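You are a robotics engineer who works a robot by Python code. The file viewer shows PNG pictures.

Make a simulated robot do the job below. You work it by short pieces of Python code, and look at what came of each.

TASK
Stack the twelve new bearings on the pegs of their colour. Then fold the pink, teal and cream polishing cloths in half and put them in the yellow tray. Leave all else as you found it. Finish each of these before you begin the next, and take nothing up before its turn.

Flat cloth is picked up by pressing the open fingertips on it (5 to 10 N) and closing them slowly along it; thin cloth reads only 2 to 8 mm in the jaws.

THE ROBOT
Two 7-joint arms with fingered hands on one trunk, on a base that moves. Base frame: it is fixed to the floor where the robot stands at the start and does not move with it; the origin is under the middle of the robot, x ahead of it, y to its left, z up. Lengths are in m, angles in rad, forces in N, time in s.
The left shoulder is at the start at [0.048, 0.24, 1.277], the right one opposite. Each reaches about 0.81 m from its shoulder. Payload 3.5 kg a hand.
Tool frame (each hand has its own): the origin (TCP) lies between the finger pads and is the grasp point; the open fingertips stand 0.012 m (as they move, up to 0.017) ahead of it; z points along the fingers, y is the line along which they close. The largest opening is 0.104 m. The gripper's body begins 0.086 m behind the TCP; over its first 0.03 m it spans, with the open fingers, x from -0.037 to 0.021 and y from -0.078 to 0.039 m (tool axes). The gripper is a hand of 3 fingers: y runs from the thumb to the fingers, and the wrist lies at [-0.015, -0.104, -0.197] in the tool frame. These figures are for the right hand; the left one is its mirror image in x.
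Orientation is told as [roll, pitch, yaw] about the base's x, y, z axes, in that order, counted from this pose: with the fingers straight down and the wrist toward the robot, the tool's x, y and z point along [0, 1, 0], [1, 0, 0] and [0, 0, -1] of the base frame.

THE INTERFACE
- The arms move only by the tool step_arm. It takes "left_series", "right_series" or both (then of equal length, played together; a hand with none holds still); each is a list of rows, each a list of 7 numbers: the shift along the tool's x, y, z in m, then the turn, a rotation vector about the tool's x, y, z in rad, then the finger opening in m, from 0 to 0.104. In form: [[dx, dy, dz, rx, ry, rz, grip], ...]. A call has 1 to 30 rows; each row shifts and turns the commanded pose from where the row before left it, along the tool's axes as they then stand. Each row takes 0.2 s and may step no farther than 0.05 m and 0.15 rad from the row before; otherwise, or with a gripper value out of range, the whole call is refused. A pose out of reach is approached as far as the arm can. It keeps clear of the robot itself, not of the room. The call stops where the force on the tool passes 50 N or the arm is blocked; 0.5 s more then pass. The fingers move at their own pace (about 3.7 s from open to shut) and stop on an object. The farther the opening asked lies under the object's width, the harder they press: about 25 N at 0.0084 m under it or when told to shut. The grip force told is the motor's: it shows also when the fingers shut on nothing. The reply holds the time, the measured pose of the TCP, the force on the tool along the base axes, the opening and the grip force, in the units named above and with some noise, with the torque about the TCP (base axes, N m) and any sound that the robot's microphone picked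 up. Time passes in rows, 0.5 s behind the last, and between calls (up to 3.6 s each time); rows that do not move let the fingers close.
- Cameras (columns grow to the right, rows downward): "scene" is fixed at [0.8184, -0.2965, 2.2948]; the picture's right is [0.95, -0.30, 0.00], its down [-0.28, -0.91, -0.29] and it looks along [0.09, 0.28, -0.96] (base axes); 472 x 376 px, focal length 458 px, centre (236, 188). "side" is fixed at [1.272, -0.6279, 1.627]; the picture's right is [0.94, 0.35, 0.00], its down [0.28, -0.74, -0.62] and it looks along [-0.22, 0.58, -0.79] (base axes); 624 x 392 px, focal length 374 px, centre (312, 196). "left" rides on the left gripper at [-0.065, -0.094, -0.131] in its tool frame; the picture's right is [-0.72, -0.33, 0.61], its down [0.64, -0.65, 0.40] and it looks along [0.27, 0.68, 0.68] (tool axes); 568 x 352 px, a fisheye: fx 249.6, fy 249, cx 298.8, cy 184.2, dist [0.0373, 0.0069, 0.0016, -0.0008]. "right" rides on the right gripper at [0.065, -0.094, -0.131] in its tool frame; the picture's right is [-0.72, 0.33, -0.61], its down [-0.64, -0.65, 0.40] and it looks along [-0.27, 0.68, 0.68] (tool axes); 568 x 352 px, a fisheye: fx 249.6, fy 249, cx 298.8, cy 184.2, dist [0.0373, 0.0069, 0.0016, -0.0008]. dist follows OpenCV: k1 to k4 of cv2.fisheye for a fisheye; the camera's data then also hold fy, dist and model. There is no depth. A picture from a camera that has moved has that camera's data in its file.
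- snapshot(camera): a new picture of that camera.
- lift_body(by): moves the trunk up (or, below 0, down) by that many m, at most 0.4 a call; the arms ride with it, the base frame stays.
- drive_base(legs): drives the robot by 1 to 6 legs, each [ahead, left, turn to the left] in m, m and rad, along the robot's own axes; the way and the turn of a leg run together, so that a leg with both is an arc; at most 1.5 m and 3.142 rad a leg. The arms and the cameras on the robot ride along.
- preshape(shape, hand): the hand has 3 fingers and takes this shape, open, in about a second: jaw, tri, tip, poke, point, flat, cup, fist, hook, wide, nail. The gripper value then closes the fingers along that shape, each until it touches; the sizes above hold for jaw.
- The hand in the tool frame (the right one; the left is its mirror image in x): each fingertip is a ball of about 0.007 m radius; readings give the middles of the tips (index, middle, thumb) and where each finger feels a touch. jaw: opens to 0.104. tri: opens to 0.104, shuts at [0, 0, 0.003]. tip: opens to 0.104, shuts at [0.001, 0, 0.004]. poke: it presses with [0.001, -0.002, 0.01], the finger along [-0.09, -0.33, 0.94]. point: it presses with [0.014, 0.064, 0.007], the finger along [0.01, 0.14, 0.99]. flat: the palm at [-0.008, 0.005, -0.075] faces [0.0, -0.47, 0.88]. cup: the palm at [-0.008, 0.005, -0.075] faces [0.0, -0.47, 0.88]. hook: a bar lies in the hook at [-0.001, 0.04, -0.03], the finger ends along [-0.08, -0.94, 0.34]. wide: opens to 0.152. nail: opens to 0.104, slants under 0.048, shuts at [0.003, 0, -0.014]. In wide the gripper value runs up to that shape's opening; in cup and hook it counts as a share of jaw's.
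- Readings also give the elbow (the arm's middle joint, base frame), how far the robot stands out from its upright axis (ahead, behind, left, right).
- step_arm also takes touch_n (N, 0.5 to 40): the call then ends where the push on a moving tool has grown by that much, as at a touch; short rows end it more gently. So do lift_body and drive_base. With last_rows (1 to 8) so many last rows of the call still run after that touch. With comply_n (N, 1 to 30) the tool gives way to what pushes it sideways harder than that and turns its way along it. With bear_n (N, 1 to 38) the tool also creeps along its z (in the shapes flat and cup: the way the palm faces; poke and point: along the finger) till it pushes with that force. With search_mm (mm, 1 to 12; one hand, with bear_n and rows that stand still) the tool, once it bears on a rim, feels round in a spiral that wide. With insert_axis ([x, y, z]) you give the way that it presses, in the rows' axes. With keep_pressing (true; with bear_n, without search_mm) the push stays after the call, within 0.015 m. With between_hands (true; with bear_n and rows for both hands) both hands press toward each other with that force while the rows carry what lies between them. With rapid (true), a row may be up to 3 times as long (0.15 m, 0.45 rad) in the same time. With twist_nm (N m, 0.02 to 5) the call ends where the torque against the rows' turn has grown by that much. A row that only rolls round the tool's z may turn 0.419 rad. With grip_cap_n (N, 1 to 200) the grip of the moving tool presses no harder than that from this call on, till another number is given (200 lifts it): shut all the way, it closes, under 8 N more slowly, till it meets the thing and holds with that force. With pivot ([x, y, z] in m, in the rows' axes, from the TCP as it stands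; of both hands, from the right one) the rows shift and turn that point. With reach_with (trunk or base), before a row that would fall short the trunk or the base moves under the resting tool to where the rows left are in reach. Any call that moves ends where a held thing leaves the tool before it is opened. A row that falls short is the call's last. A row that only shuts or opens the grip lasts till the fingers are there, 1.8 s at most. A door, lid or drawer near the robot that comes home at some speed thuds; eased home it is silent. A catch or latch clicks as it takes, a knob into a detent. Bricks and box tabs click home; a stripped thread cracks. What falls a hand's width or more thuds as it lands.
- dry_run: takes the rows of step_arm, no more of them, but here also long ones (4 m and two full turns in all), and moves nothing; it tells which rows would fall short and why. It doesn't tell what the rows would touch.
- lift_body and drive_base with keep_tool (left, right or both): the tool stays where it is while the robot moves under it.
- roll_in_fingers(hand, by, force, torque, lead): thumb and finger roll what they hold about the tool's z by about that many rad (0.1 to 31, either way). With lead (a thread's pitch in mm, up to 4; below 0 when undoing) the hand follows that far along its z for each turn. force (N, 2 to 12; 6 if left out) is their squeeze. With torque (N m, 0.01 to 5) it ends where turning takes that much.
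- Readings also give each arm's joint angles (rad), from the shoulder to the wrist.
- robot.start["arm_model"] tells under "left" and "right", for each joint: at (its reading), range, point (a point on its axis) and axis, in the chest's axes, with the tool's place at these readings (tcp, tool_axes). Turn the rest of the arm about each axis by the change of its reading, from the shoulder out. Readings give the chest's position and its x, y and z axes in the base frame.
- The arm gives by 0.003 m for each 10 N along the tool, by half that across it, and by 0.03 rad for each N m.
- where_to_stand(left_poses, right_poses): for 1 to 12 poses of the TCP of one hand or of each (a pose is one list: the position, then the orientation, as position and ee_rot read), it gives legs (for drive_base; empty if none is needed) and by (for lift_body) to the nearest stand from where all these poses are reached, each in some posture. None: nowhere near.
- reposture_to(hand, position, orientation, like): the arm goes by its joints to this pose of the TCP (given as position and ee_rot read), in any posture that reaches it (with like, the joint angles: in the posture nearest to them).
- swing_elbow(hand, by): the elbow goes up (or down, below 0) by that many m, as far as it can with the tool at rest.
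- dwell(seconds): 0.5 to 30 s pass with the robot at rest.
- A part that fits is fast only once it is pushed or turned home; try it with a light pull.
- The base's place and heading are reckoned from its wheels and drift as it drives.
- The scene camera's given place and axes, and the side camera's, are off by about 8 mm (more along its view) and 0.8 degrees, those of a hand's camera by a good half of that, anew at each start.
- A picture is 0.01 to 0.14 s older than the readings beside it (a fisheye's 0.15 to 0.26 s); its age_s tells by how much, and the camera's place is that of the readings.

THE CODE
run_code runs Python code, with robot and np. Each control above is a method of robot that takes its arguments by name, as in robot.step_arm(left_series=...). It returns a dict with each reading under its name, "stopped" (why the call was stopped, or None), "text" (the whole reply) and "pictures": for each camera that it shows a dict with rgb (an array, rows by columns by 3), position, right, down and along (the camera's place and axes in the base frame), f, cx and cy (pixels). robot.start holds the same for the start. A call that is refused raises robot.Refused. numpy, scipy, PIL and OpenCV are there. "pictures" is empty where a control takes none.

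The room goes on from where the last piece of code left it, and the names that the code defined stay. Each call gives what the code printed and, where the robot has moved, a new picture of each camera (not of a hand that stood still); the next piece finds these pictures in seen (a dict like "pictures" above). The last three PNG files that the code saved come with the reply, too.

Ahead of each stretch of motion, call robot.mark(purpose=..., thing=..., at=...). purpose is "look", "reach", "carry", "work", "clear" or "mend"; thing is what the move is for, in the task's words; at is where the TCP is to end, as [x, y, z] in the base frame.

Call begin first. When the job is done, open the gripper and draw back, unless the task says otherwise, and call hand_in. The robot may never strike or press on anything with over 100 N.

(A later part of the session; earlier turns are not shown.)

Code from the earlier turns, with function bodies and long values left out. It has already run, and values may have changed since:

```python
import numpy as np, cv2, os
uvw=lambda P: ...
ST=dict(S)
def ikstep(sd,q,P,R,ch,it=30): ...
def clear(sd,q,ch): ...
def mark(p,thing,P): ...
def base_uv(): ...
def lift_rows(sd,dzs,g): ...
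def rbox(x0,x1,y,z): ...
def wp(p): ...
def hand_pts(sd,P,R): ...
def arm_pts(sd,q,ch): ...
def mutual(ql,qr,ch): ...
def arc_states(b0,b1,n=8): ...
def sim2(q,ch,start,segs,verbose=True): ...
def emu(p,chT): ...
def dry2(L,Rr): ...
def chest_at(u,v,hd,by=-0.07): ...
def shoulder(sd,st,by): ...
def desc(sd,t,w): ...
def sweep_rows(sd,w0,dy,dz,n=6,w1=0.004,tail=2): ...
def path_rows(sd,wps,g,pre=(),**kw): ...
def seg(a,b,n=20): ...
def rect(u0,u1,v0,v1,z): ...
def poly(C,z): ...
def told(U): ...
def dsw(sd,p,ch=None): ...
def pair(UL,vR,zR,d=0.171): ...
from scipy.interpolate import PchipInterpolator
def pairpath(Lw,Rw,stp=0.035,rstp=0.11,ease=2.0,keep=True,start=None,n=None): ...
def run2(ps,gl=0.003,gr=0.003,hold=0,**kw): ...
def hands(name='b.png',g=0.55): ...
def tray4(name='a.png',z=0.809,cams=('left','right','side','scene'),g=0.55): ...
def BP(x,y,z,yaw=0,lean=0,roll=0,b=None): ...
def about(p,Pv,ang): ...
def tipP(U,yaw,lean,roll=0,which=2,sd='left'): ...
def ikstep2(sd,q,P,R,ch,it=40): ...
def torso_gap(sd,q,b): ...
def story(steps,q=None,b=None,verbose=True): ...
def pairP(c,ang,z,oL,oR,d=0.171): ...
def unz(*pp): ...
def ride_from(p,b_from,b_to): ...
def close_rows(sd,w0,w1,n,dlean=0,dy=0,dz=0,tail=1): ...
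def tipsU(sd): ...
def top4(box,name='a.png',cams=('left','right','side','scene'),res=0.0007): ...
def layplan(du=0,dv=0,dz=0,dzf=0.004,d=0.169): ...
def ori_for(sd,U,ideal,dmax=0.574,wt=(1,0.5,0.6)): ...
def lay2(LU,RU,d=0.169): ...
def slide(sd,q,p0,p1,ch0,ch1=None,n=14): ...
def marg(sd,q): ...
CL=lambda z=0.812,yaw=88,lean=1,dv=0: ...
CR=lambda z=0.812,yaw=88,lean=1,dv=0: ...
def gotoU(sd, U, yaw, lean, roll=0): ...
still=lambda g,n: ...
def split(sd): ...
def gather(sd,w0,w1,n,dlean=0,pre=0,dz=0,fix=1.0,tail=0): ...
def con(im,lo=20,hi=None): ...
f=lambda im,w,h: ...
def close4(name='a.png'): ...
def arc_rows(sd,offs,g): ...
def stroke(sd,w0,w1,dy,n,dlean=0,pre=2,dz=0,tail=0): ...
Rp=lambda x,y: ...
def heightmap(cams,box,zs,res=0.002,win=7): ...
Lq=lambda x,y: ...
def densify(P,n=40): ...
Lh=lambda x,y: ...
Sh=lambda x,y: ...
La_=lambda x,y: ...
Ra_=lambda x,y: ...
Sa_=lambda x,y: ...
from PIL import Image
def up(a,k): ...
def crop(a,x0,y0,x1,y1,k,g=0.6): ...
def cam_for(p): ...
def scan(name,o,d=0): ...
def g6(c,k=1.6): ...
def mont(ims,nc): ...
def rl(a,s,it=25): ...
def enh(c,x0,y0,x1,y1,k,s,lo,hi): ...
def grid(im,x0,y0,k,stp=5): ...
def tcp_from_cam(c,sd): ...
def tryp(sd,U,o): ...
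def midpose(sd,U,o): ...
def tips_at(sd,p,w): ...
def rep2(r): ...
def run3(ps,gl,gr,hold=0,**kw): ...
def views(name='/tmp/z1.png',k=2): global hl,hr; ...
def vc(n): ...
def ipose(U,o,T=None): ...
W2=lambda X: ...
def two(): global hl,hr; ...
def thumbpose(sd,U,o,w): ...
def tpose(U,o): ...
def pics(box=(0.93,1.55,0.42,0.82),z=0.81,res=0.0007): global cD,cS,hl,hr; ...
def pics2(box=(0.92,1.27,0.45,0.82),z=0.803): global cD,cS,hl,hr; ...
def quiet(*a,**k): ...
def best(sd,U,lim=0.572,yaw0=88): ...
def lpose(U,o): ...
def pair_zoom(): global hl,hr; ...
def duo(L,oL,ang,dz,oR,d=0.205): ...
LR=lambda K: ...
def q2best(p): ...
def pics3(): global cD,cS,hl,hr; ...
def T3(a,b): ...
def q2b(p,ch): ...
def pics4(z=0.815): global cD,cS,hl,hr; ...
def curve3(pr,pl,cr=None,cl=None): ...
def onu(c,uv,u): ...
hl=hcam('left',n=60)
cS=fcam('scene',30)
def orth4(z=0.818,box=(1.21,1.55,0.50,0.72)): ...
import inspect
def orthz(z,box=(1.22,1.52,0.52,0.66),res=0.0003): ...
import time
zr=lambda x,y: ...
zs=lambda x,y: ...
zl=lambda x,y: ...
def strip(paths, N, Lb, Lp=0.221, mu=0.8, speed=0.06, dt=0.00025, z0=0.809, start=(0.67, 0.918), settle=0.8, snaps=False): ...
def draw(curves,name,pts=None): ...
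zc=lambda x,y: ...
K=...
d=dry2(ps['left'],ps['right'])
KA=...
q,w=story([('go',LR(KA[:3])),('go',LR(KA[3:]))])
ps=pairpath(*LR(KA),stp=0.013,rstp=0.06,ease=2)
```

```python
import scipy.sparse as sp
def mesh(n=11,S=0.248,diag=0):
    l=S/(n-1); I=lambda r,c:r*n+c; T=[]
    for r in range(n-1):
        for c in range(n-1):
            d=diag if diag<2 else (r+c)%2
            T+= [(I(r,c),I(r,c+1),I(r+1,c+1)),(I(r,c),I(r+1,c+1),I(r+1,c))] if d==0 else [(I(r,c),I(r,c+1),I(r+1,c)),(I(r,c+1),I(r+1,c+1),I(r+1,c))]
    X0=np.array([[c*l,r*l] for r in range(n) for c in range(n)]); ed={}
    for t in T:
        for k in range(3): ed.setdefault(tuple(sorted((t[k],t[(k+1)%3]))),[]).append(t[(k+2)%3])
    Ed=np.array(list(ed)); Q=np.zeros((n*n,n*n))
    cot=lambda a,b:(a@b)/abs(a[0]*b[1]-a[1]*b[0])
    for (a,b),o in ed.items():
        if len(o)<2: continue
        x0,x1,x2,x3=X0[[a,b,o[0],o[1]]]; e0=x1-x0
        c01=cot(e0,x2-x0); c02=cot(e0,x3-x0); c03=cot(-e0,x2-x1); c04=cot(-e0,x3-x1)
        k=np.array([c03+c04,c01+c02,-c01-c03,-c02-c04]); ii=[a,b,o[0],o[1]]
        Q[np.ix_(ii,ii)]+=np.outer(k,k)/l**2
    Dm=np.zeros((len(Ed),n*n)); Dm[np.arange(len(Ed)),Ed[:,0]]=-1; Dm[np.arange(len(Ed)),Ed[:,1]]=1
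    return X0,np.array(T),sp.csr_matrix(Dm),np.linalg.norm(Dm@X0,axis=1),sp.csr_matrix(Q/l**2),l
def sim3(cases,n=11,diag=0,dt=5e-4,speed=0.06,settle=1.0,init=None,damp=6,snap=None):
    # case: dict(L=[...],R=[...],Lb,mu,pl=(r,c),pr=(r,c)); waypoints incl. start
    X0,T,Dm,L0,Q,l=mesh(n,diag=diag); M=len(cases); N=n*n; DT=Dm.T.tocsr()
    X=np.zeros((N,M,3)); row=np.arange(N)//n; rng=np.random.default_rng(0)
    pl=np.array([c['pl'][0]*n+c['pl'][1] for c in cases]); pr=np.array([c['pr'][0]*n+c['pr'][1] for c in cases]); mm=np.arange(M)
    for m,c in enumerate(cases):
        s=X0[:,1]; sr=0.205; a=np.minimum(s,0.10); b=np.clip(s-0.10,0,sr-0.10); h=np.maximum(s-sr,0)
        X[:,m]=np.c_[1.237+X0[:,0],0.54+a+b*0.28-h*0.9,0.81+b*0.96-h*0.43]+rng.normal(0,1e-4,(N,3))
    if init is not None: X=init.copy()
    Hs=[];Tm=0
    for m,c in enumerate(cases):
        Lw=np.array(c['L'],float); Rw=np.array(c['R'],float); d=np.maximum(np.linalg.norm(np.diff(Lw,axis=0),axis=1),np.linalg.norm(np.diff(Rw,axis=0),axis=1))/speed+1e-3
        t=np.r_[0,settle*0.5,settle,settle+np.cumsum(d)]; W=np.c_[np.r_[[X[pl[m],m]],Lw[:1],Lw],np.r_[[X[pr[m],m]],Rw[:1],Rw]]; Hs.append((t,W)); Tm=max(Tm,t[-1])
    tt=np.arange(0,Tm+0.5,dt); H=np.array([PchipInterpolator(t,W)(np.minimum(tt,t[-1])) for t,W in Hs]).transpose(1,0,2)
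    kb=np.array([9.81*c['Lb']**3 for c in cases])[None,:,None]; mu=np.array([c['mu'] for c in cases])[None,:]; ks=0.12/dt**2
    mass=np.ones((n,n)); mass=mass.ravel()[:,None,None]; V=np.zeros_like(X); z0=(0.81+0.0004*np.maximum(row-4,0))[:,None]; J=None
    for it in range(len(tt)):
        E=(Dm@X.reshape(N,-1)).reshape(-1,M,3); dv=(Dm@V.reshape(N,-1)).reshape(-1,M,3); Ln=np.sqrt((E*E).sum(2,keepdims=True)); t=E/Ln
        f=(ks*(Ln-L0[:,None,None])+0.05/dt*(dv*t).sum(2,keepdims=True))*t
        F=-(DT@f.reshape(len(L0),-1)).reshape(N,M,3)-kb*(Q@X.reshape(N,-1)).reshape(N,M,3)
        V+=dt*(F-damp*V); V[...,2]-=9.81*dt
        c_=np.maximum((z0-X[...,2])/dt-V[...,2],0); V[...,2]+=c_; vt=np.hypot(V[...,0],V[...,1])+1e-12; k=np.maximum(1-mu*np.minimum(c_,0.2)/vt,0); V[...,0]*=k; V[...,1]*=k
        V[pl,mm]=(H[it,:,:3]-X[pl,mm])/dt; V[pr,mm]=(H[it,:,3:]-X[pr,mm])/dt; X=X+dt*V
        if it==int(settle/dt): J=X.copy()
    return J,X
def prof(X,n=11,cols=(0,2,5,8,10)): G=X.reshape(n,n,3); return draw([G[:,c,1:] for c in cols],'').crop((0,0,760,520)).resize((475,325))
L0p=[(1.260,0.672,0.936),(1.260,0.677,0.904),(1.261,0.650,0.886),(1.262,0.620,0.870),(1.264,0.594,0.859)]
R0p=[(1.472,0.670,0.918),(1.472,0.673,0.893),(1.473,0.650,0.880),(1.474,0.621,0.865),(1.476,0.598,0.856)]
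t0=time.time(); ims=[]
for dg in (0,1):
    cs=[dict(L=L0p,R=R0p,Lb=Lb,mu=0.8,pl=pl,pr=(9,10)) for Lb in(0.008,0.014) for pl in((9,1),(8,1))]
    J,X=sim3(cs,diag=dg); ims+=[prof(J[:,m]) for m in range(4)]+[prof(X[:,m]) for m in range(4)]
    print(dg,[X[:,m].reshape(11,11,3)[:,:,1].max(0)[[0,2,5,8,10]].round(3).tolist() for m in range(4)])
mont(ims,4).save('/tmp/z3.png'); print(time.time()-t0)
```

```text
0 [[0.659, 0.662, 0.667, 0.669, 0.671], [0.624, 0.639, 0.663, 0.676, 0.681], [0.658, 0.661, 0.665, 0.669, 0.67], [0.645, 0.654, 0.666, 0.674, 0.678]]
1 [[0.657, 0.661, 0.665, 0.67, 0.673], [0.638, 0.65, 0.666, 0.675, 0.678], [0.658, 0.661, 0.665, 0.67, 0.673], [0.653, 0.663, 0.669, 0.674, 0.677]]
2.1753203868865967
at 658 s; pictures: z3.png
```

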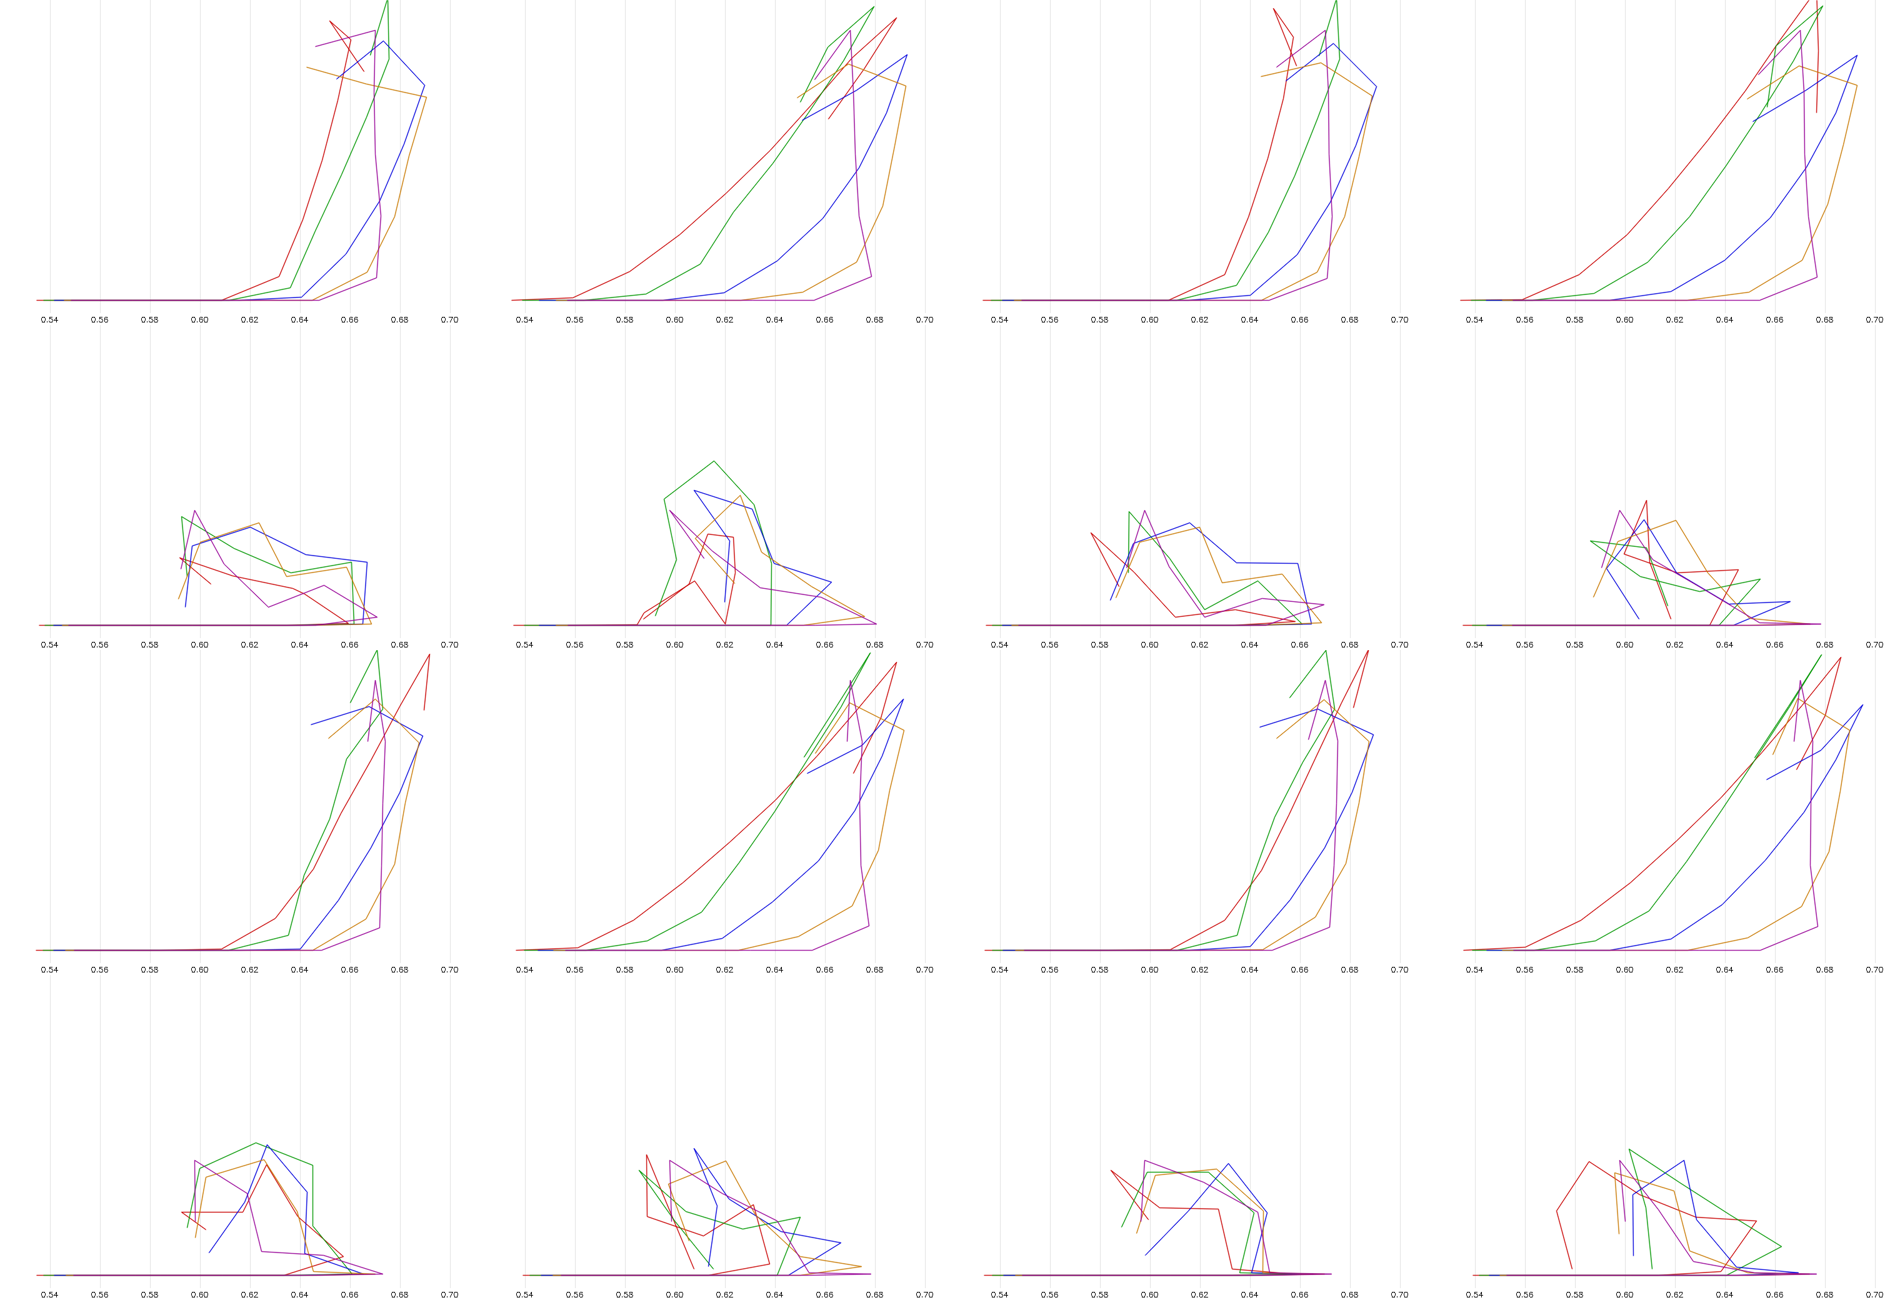

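```python
import itertools
src=inspect.getsource(sim3).replace("ks=0.12/dt**2","ks=0.12/dt**2*np.where((L0>l*1.2)[:,None,None],np.array([c.get('sh',1) for c in cases])[None,:,None],1)")
exec(src)
def summ(X,n):
    G=X.reshape(n,n,3); out=[]
    for c in (1,n//2,n-2):
        k=G[:,c,1].argmax(); out+=[G[k,c,1],G[k,c,2]]
    return np.round(out,3)
t0=time.time(); RES=[]
for n,pls,prs in ((13,[(11,1),(10,1)],[(11,12)]),(15,[(12,1),(13,1)],[(12,14),(13,14)]),(17,[(14,1),(14,2)],[(14,16)])):
  for dg in (0,1,2):
    cs=[dict(L=L0p,R=R0p,Lb=Lb,mu=0.8,pl=pl,pr=pr,sh=sh) for Lb in(0.008,0.012,0.017) for pl in pls for pr in prs for sh in (1,0.02,0.002)]
    J,X=sim3(cs,n=n,diag=dg)
    for m,c in enumerate(cs):
        s=summ(X[:,m],n); e=np.abs(s[[0,2,4]]-[0.638,0.641,0.662]).sum(); RES.append((e,n,dg,c,J[:,m],X[:,m],s))
RES.sort(key=lambda r:r[0]); print(time.time()-t0,len(RES),np.percentile([r[0] for r in RES],[10,50,90]))
ims=[]
for r in RES[:12]:
    print(round(r[0],3),r[1],r[2],{k:r[3][k] for k in('Lb','pl','pr','sh')},r[6]); n=r[1]; ims.append(prof(r[5],n,(0,n//5,n//2,n-1-n//5,n-1)))
mont(ims,4).save('/tmp/z3.png')
```

```text
56.59010934829712 216 [0.048  0.0545 0.083 ]
0.022 17 0 {'Lb': 0.008, 'pl': (14, 1), 'pr': (14, 16), 'sh': 1} [0.639 0.812 0.658 0.812 0.658 0.812]
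0.039 15 2 {'Lb': 0.008, 'pl': (13, 1), 'pr': (12, 14), 'sh': 1} [0.653 0.828 0.664 0.812 0.663 0.811]
0.04 17 2 {'Lb': 0.008, 'pl': (14, 1), 'pr': (14, 16), 'sh': 0.02} [0.653 0.827 0.661 0.812 0.667 0.823]
0.042 13 2 {'Lb': 0.008, 'pl': (10, 1), 'pr': (11, 12), 'sh': 0.02} [0.656 0.827 0.664 0.811 0.663 0.811]
0.044 13 0 {'Lb': 0.008, 'pl': (11, 1), 'pr': (11, 12), 'sh': 0.002} [0.657 0.825 0.664 0.812 0.664 0.811]
0.044 15 0 {'Lb': 0.008, 'pl': (13, 1), 'pr': (12, 14), 'sh': 0.002} [0.66  0.825 0.66  0.811 0.665 0.811]
0.045 15 0 {'Lb': 0.008, 'pl': (13, 1), 'pr': (13, 14), 'sh': 0.002} [0.661 0.825 0.663 0.811 0.662 0.811]
0.045 15 0 {'Lb': 0.017, 'pl': (13, 1), 'pr': (12, 14), 'sh': 1} [0.662 0.811 0.662 0.811 0.662 0.811]
0.046 13 1 {'Lb': 0.017, 'pl': (10, 1), 'pr': (11, 12), 'sh': 1} [0.652 0.824 0.664 0.811 0.671 0.811]
0.046 15 0 {'Lb': 0.008, 'pl': (12, 1), 'pr': (13, 14), 'sh': 0.002} [0.661 0.823 0.661 0.812 0.659 0.811]
0.047 13 2 {'Lb': 0.008, 'pl': (10, 1), 'pr': (11, 12), 'sh': 0.002} [0.659 0.821 0.666 0.812 0.663 0.811]
0.047 15 0 {'Lb': 0.017, 'pl': (12, 1), 'pr': (12, 14), 'sh': 1} [0.658 0.815 0.663 0.811 0.667 0.812]
at 658 s; pictures: z3.png
```

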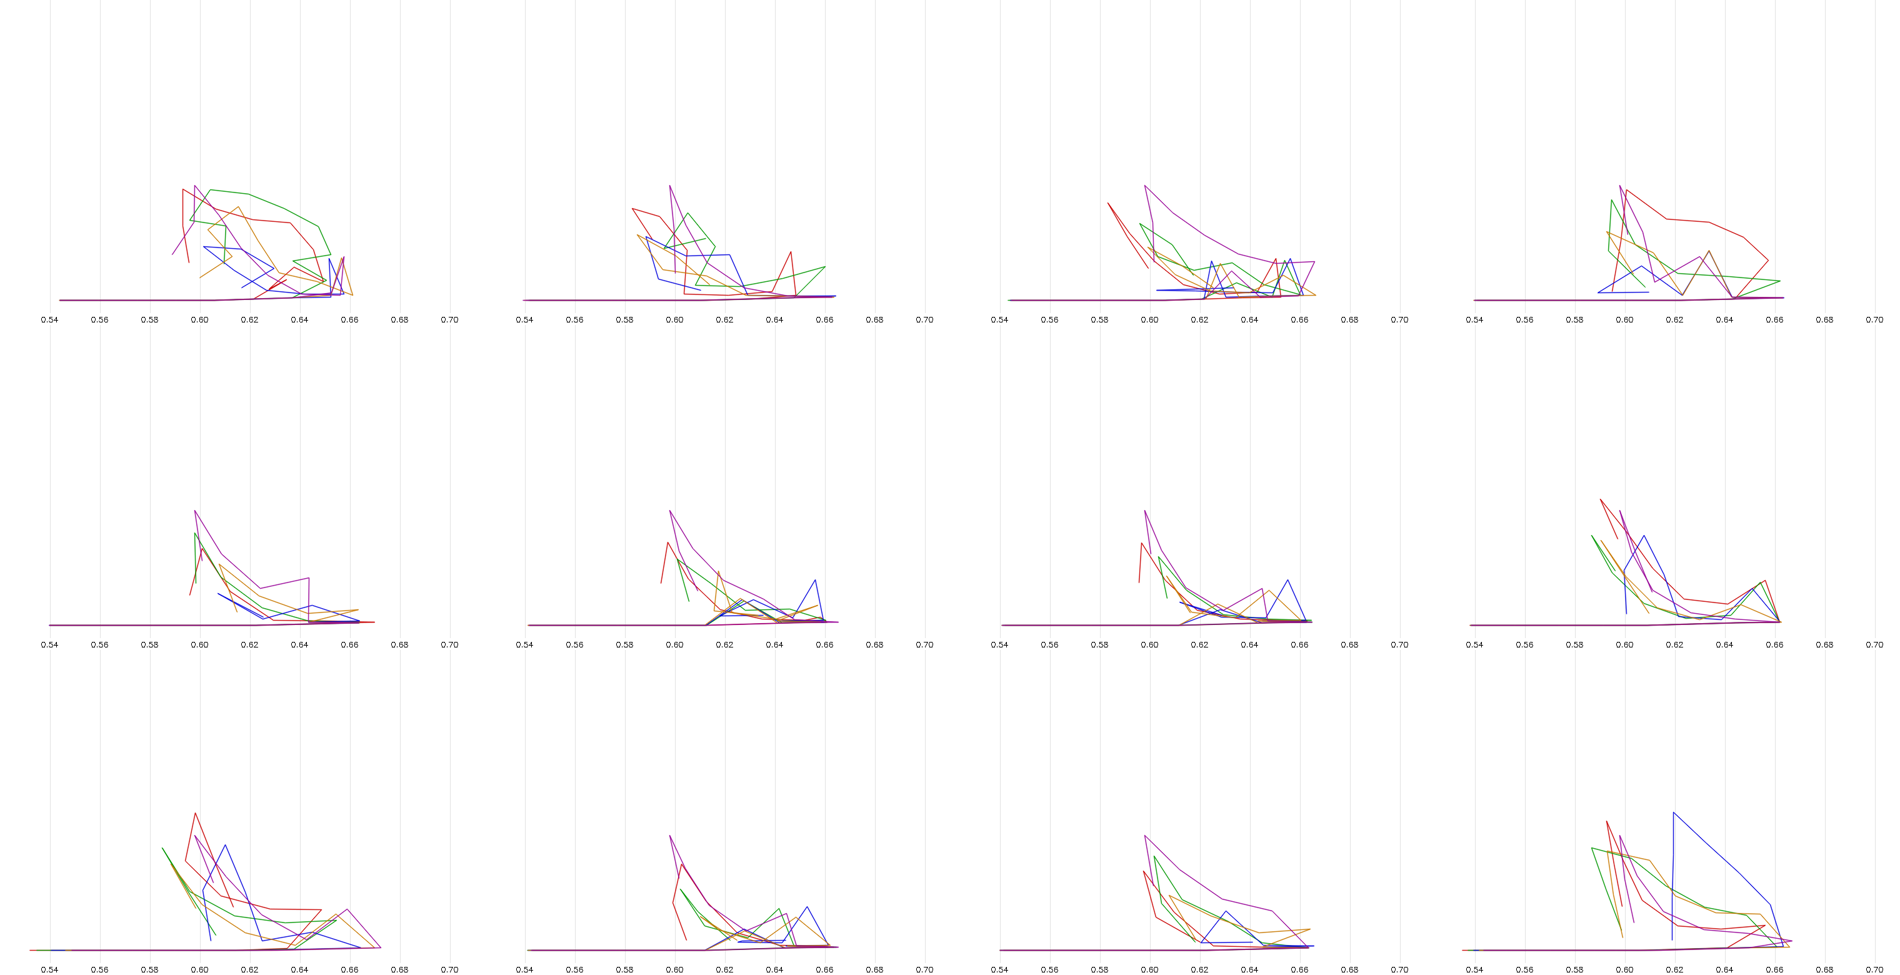

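```python
KA=[(lpose([1.262,0.612,0.900],(62,2,-31)),tpose([1.475,0.620,0.884],(78,10,-37))),
   (lpose([1.260,0.645,0.927],(63,3,-31)),tpose([1.473,0.648,0.908],(76,14,-38))),
   (lpose([1.258,0.680,0.921],(64,7,-31)),tpose([1.472,0.670,0.906],(74,19,-38))),
   (lpose([1.258,0.693,0.896],(64,11,-31)),tpose([1.471,0.673,0.893],(74,21,-38))),
   (lpose([1.258,0.692,0.872],(64,13,-31)),tpose([1.471,0.669,0.880],(74,22,-38)))]
print([round(float(dsw(sd,p)),3) for k in KA for sd,p in zip(('left','right'),k)])
q,w=story([('go',LR(KA[:3])),('go',LR(KA[3:]))]); print(w)
ps=pairpath(*LR(KA),stp=0.012,rstp=0.06,ease=2)
d=dry2(ps['left'],ps['right']); print(d,len(ps['left']))
if w>0.035 and d==['every row is in reach']:
    mark('mend','cream polishing cloth',KA[-1][0][0])
    r=run3(ps,0.0,0.0,hold=1)
    pics4(); orth4(0.812)
```

```text
[0.557, 0.553, 0.559, 0.561, 0.567, 0.573, 0.573, 0.577, 0.578, 0.577]
go cab/fan/wall/mutual/torso [0.055 0.083 0.064 0.057 0.08 ] err 0.0001 
   L [1.25 0.68 0.92] elb [0.82 0.56 1.13] [ 1.41 -0.2  -1.55  0.64  0.71 -0.62  1.51] 
   R [1.46 0.67 0.91] elb [1.2  0.31 1.11] [ 1.38  0.3  -1.55  0.55  0.22 -0.5   0.75]
go cab/fan/wall/mutual/torso [0.054 0.087 0.066 0.057 0.074] err 0.0001 
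   L [1.25 0.69 0.87] elb [0.84 0.52 1.1 ] [ 1.31 -0.3  -1.61  0.39  0.52 -0.41  1.62] 
   R [1.46 0.67 0.88] elb [1.19 0.32 1.1 ] [ 1.32  0.25 -1.54  0.44  0.   -0.43  0.97]
0.083
['every row is in reach'] 17
t 661.3 None
  left [1.2459 0.6914 0.8747] F [1.3, -0.2, -0.5] w 0.0065 gf 7.9 elb [0.83 0.54 1.1 ] tips [[1.261, 0.696, 0.874], [1.216, 0.696, 0.919], [1.254, 0.684, 0.87]]
  right [1.4601 0.669  0.8828] F [1.4, -1.5, 1.3] w 0.0046 gf 3.7 elb [1.19 0.31 1.1 ] tips [[1.473, 0.675, 0.882], [1.437, 0.656, 0.926], [1.469, 0.66, 0.878]]
   {'cab': 0.051, 'fan': 0.091, 'wall': 0.197, 'tab': 0.053} []
at 662 s; pictures: scene, right, left, side, z1.png, z2.png
```

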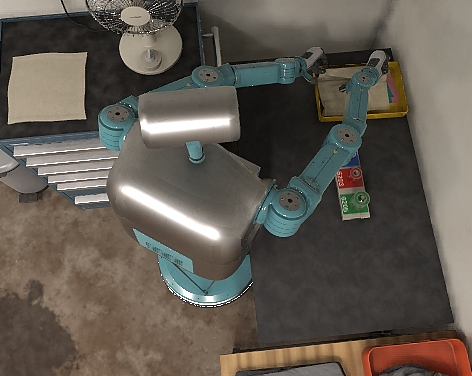

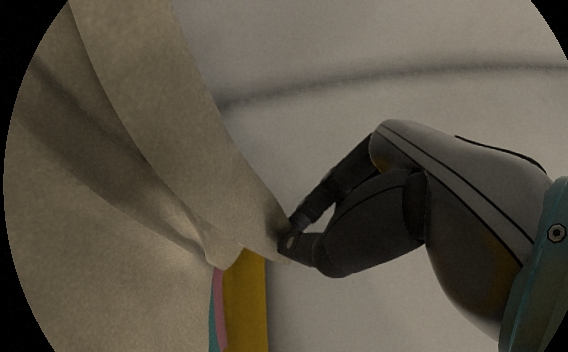

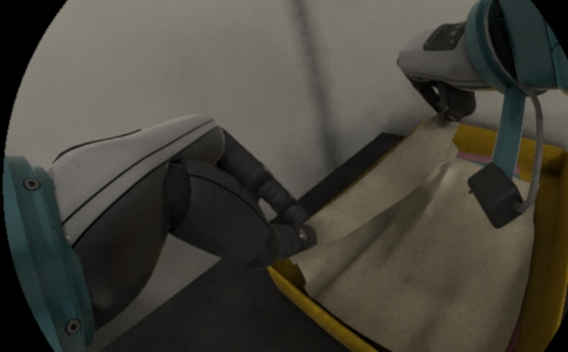

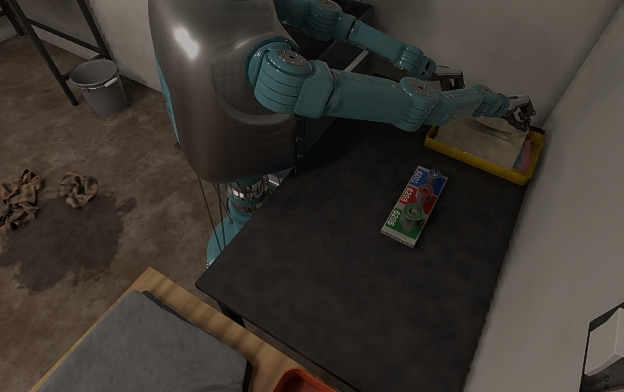

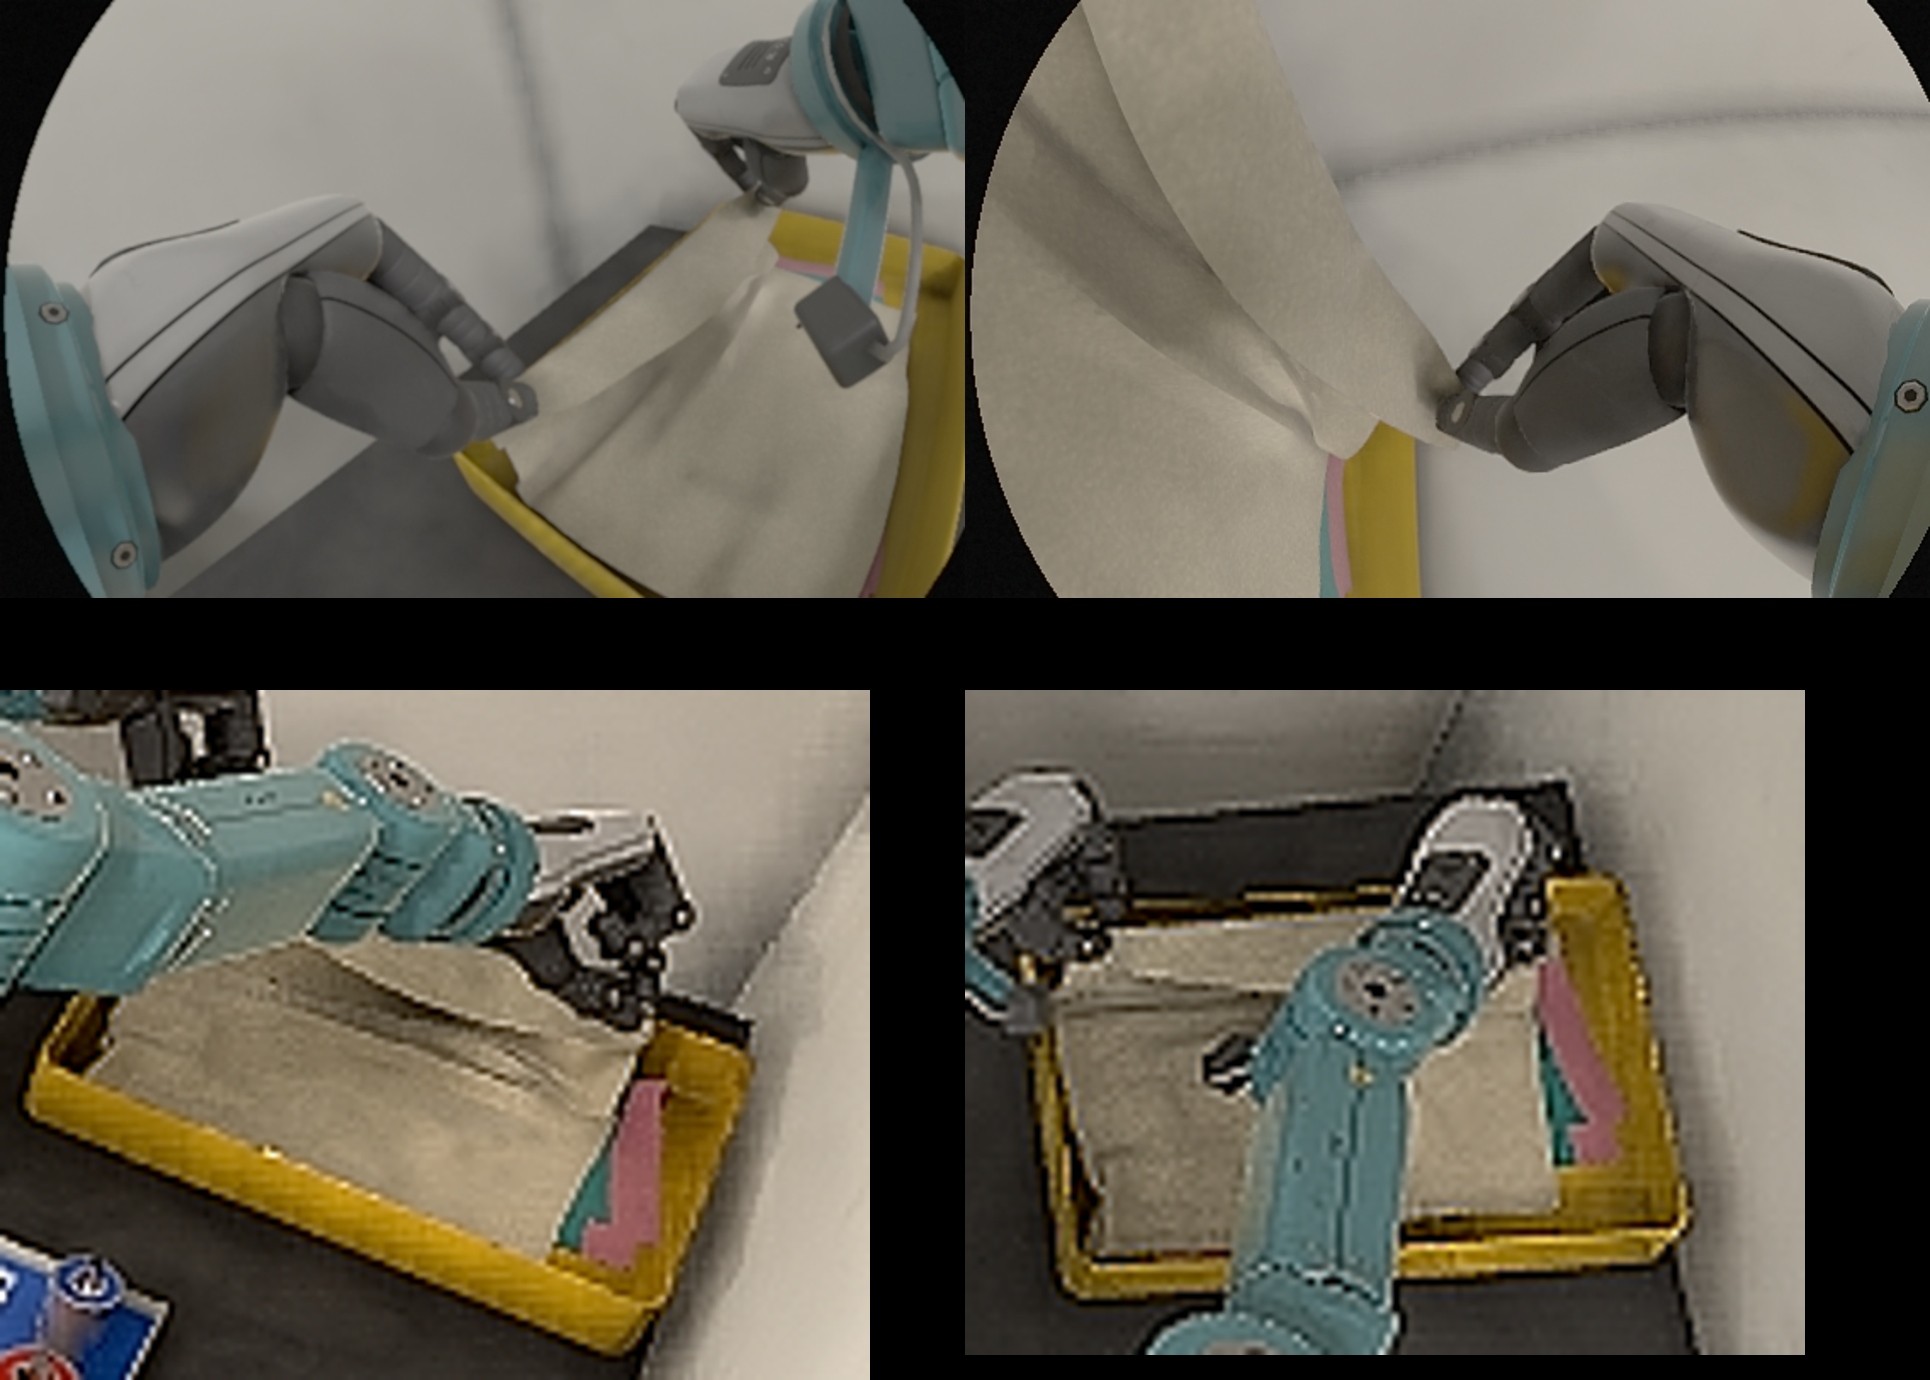

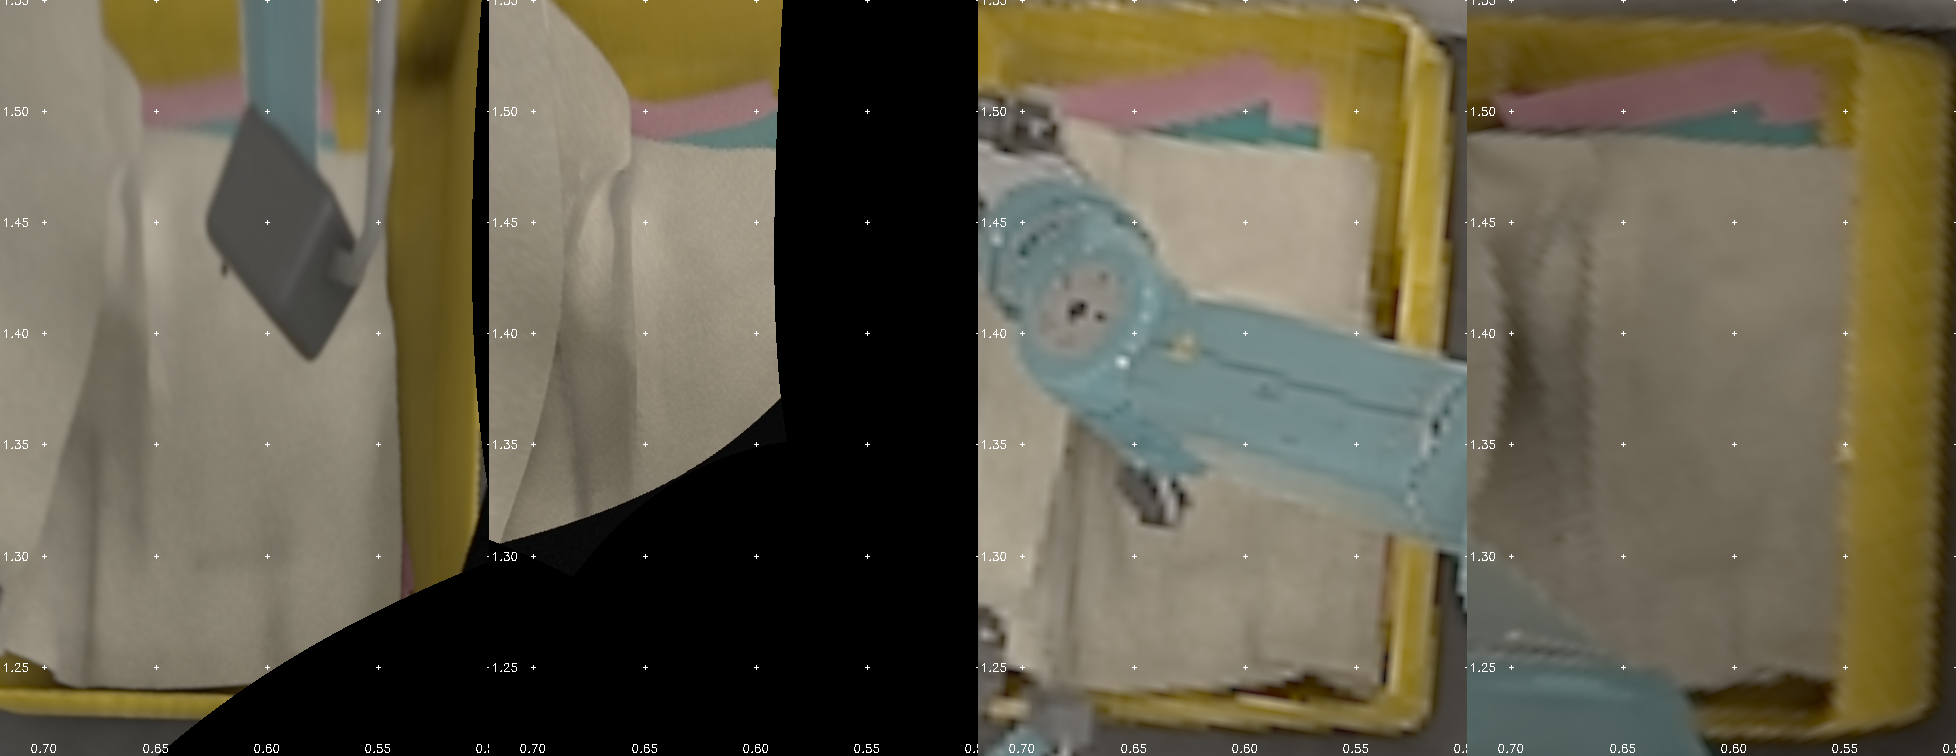

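```python
K=[(lpose([1.260,0.670,0.854],(63,8,-31)),tpose([1.473,0.652,0.866],(76,16,-38))),
   (lpose([1.262,0.638,0.845],(62,4,-31)),tpose([1.476,0.627,0.854],(78,10,-37))),
   (lpose([1.263,0.594,0.845],(61,2,-31)),tpose([1.478,0.594,0.849],(81,5,-36)))]
q,w=story([('go',LR(K))]); print(w)
ps=pairpath(*LR(K),stp=0.010,rstp=0.05,ease=2)
d=dry2(ps['left'],ps['right']); print(d,len(ps['left']))
print('R cam min z',min(uvw(P+R@np.array([0.065,-0.094,-0.131]))[2] for P,R in ps['right']))
if w>0.035 and d==['every row is in reach']:
    mark('mend','cream polishing cloth',K[-1][0][0])
    r=run3(ps,0.0,0.0,hold=1)
    pics4(); orth4(0.818)
```

```text
go cab/fan/wall/mutual/torso [0.044 0.102 0.063 0.06  0.058] err 0.0189 
   L [1.25 0.6  0.85] elb [0.83 0.52 1.09] [ 1.27 -0.3  -1.59  0.61  0.62 -0.6   1.61] 
   R [1.47 0.59 0.85] elb [1.25 0.25 1.11] [ 1.35  0.53 -1.62  0.81  0.59 -0.51  0.34]
-0.08896008777549283
['every row is in reach'] 13
R cam min z 0.9032327331065533
at 662 s; pictures: scene, side
```

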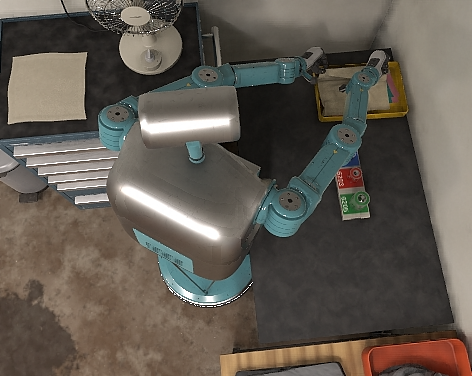

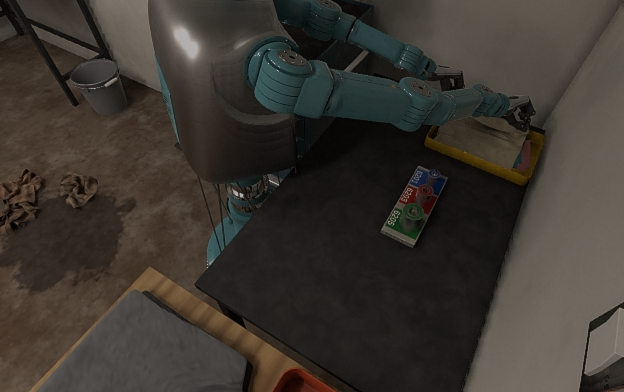

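```python
def rowchk(ps):
    ch=chest_at(*base_uv()); q={sd:np.array(ST[sd+'_joint angles']) for sd in('left','right')}
    for pl,pr in zip(ps['left'],ps['right']):
        o=[]
        for sd,p in(('left',pl),('right',pr)):
            q[sd],e=ikstep(sd,q[sd],*p,ch); o+=[np.round(uvw(p[0]),3),'dsw %.3f e %.4f'%(dsw(sd,p),e),np.round(q[sd][[1,3,6]],2)]
        print(*o,'cab %.3f'%clear('left',q['left'],ch)['cab'])
rowchk(ps)
print([j['range'] for j in robot.start['arm_model']['left']['joints']] if 'joints' in robot.start['arm_model']['left'] else robot.start['arm_model']['left'].keys())
```

```text
[1.246 0.69  0.873] dsw 0.578 e 0.0002 [-0.3   0.4   1.61] [1.46  0.668 0.881] dsw 0.577 e 0.0002 [0.25 0.45 0.93] cab 0.053
[1.247 0.685 0.867] dsw 0.580 e 0.0001 [-0.34  0.32  1.51] [1.461 0.664 0.877] dsw 0.577 e 0.0000 [0.26 0.46 0.86] cab 0.054
[1.248 0.678 0.861] dsw 0.582 e 0.0008 [-0.4   0.2   1.34] [1.462 0.658 0.872] dsw 0.576 e 0.0000 [0.28 0.48 0.78] cab 0.057
[1.249 0.67  0.857] dsw 0.583 e 0.0054 [-0.4   0.2   1.31] [1.463 0.651 0.868] dsw 0.574 e 0.0000 [0.3  0.51 0.7 ] cab 0.056
[1.249 0.661 0.853] dsw 0.583 e 0.0116 [-0.4   0.2   1.28] [1.464 0.644 0.864] dsw 0.573 e 0.0000 [0.33 0.54 0.63] cab 0.055
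[1.25  0.652 0.85 ] dsw 0.582 e 0.0181 [-0.4   0.2   1.26] [1.465 0.637 0.86 ] dsw 0.571 e 0.0000 [0.35 0.57 0.56] cab 0.054
[1.251 0.642 0.848] dsw 0.581 e 0.0117 [-0.4   0.24  1.29] [1.465 0.63  0.857] dsw 0.569 e 0.0000 [0.38 0.61 0.51] cab 0.053
[1.251 0.633 0.848] dsw 0.579 e 0.0001 [-0.37  0.36  1.4 ] [1.466 0.623 0.856] dsw 0.567 e 0.0000 [0.41 0.65 0.46] cab 0.050
[1.251 0.624 0.848] dsw 0.577 e 0.0000 [-0.34  0.44  1.46] [1.467 0.616 0.854] dsw 0.564 e 0.0000 [0.44 0.69 0.42] cab 0.048
[1.252 0.614 0.848] dsw 0.575 e 0.0000 [-0.33  0.5   1.51] [1.467 0.609 0.853] dsw 0.561 e 0.0000 [0.47 0.73 0.39] cab 0.046
[1.252 0.605 0.848] dsw 0.572 e 0.0000 [-0.31  0.56  1.55] [1.468 0.602 0.852] dsw 0.558 e 0.0000 [0.5  0.77 0.36] cab 0.045
[1.252 0.597 0.848] dsw 0.570 e 0.0001 [-0.31  0.59  1.59] [1.468 0.596 0.852] dsw 0.555 e 0.0001 [0.53 0.8  0.35] cab 0.044
[1.252 0.595 0.848] dsw 0.569 e 0.0000 [-0.3   0.61  1.6 ] [1.468 0.594 0.852] dsw 0.554 e 0.0000 [0.53 0.81 0.34] cab 0.043
dict_keys(['at', 'range', 'point', 'axis', 'slides', 'tcp', 'tool_axes'])
at 662 s; pictures: none, as the robot has not moved
```

```python
K=[(lpose([1.260,0.670,0.854],(63,14,-31)),tpose([1.473,0.652,0.866],(76,16,-38))),
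   (lpose([1.262,0.638,0.845],(62,9,-31)),tpose([1.476,0.627,0.854],(78,10,-37))),
   (lpose([1.263,0.594,0.845],(61,3,-31)),tpose([1.478,0.594,0.849],(81,5,-36)))]
q,w=story([('go',LR(K))]); print(w)
ps=pairpath(*LR(K),stp=0.010,rstp=0.05,ease=2)
d=dry2(ps['left'],ps['right']); print(d,len(ps['left']))
# thumb over the low-u rim
tb=[uvw(P+R@(np.array([0,-0.008,0.003])*(1-k)+k*np.array([0,-0.05,-0.055]))) for P,R in ps['left'] for k in np.linspace(0,1,8)]
print('thumb-rim gap',min(np.hypot(p[0]-1.230,p[2]-0.838) for p in tb))
if w>0.035 and d==['every row is in reach']:
    mark('mend','cream polishing cloth',K[-1][0][0])
    r=run3(ps,0.0,0.0,hold=1)
    pics4(); orth4(0.818)
```

```text
go cab/fan/wall/mutual/torso [0.04  0.096 0.063 0.061 0.067] err 0.0002 
   L [1.25 0.59 0.85] elb [0.83 0.52 1.09] [ 1.26 -0.29 -1.58  0.63  0.57 -0.61  1.63] 
   R [1.47 0.59 0.85] elb [1.25 0.25 1.11] [ 1.35  0.53 -1.62  0.81  0.59 -0.51  0.34]
0.07
['every row is in reach'] 13
thumb-rim gap 0.016611122138391003
t 664.6 None
  left [1.2523 0.5954 0.8477] F [1.2, 0.6, -0.7] w 0.0065 gf 8.5 elb [0.83 0.53 1.09] tips [[1.268, 0.6, 0.846], [1.227, 0.609, 0.894], [1.259, 0.587, 0.845]]
  right [1.4688 0.5942 0.8513] F [0.7, -1.3, 1.2] w 0.0046 gf 3.3 elb [1.25 0.25 1.11] tips [[1.48, 0.6, 0.849], [1.452, 0.59, 0.9], [1.478, 0.584, 0.849]]
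   {'cab': 0.041, 'fan': 0.096, 'wall': 0.262, 'tab': 0.048} []
at 665 s; pictures: scene, right, left, side, z1.png, z2.png
```

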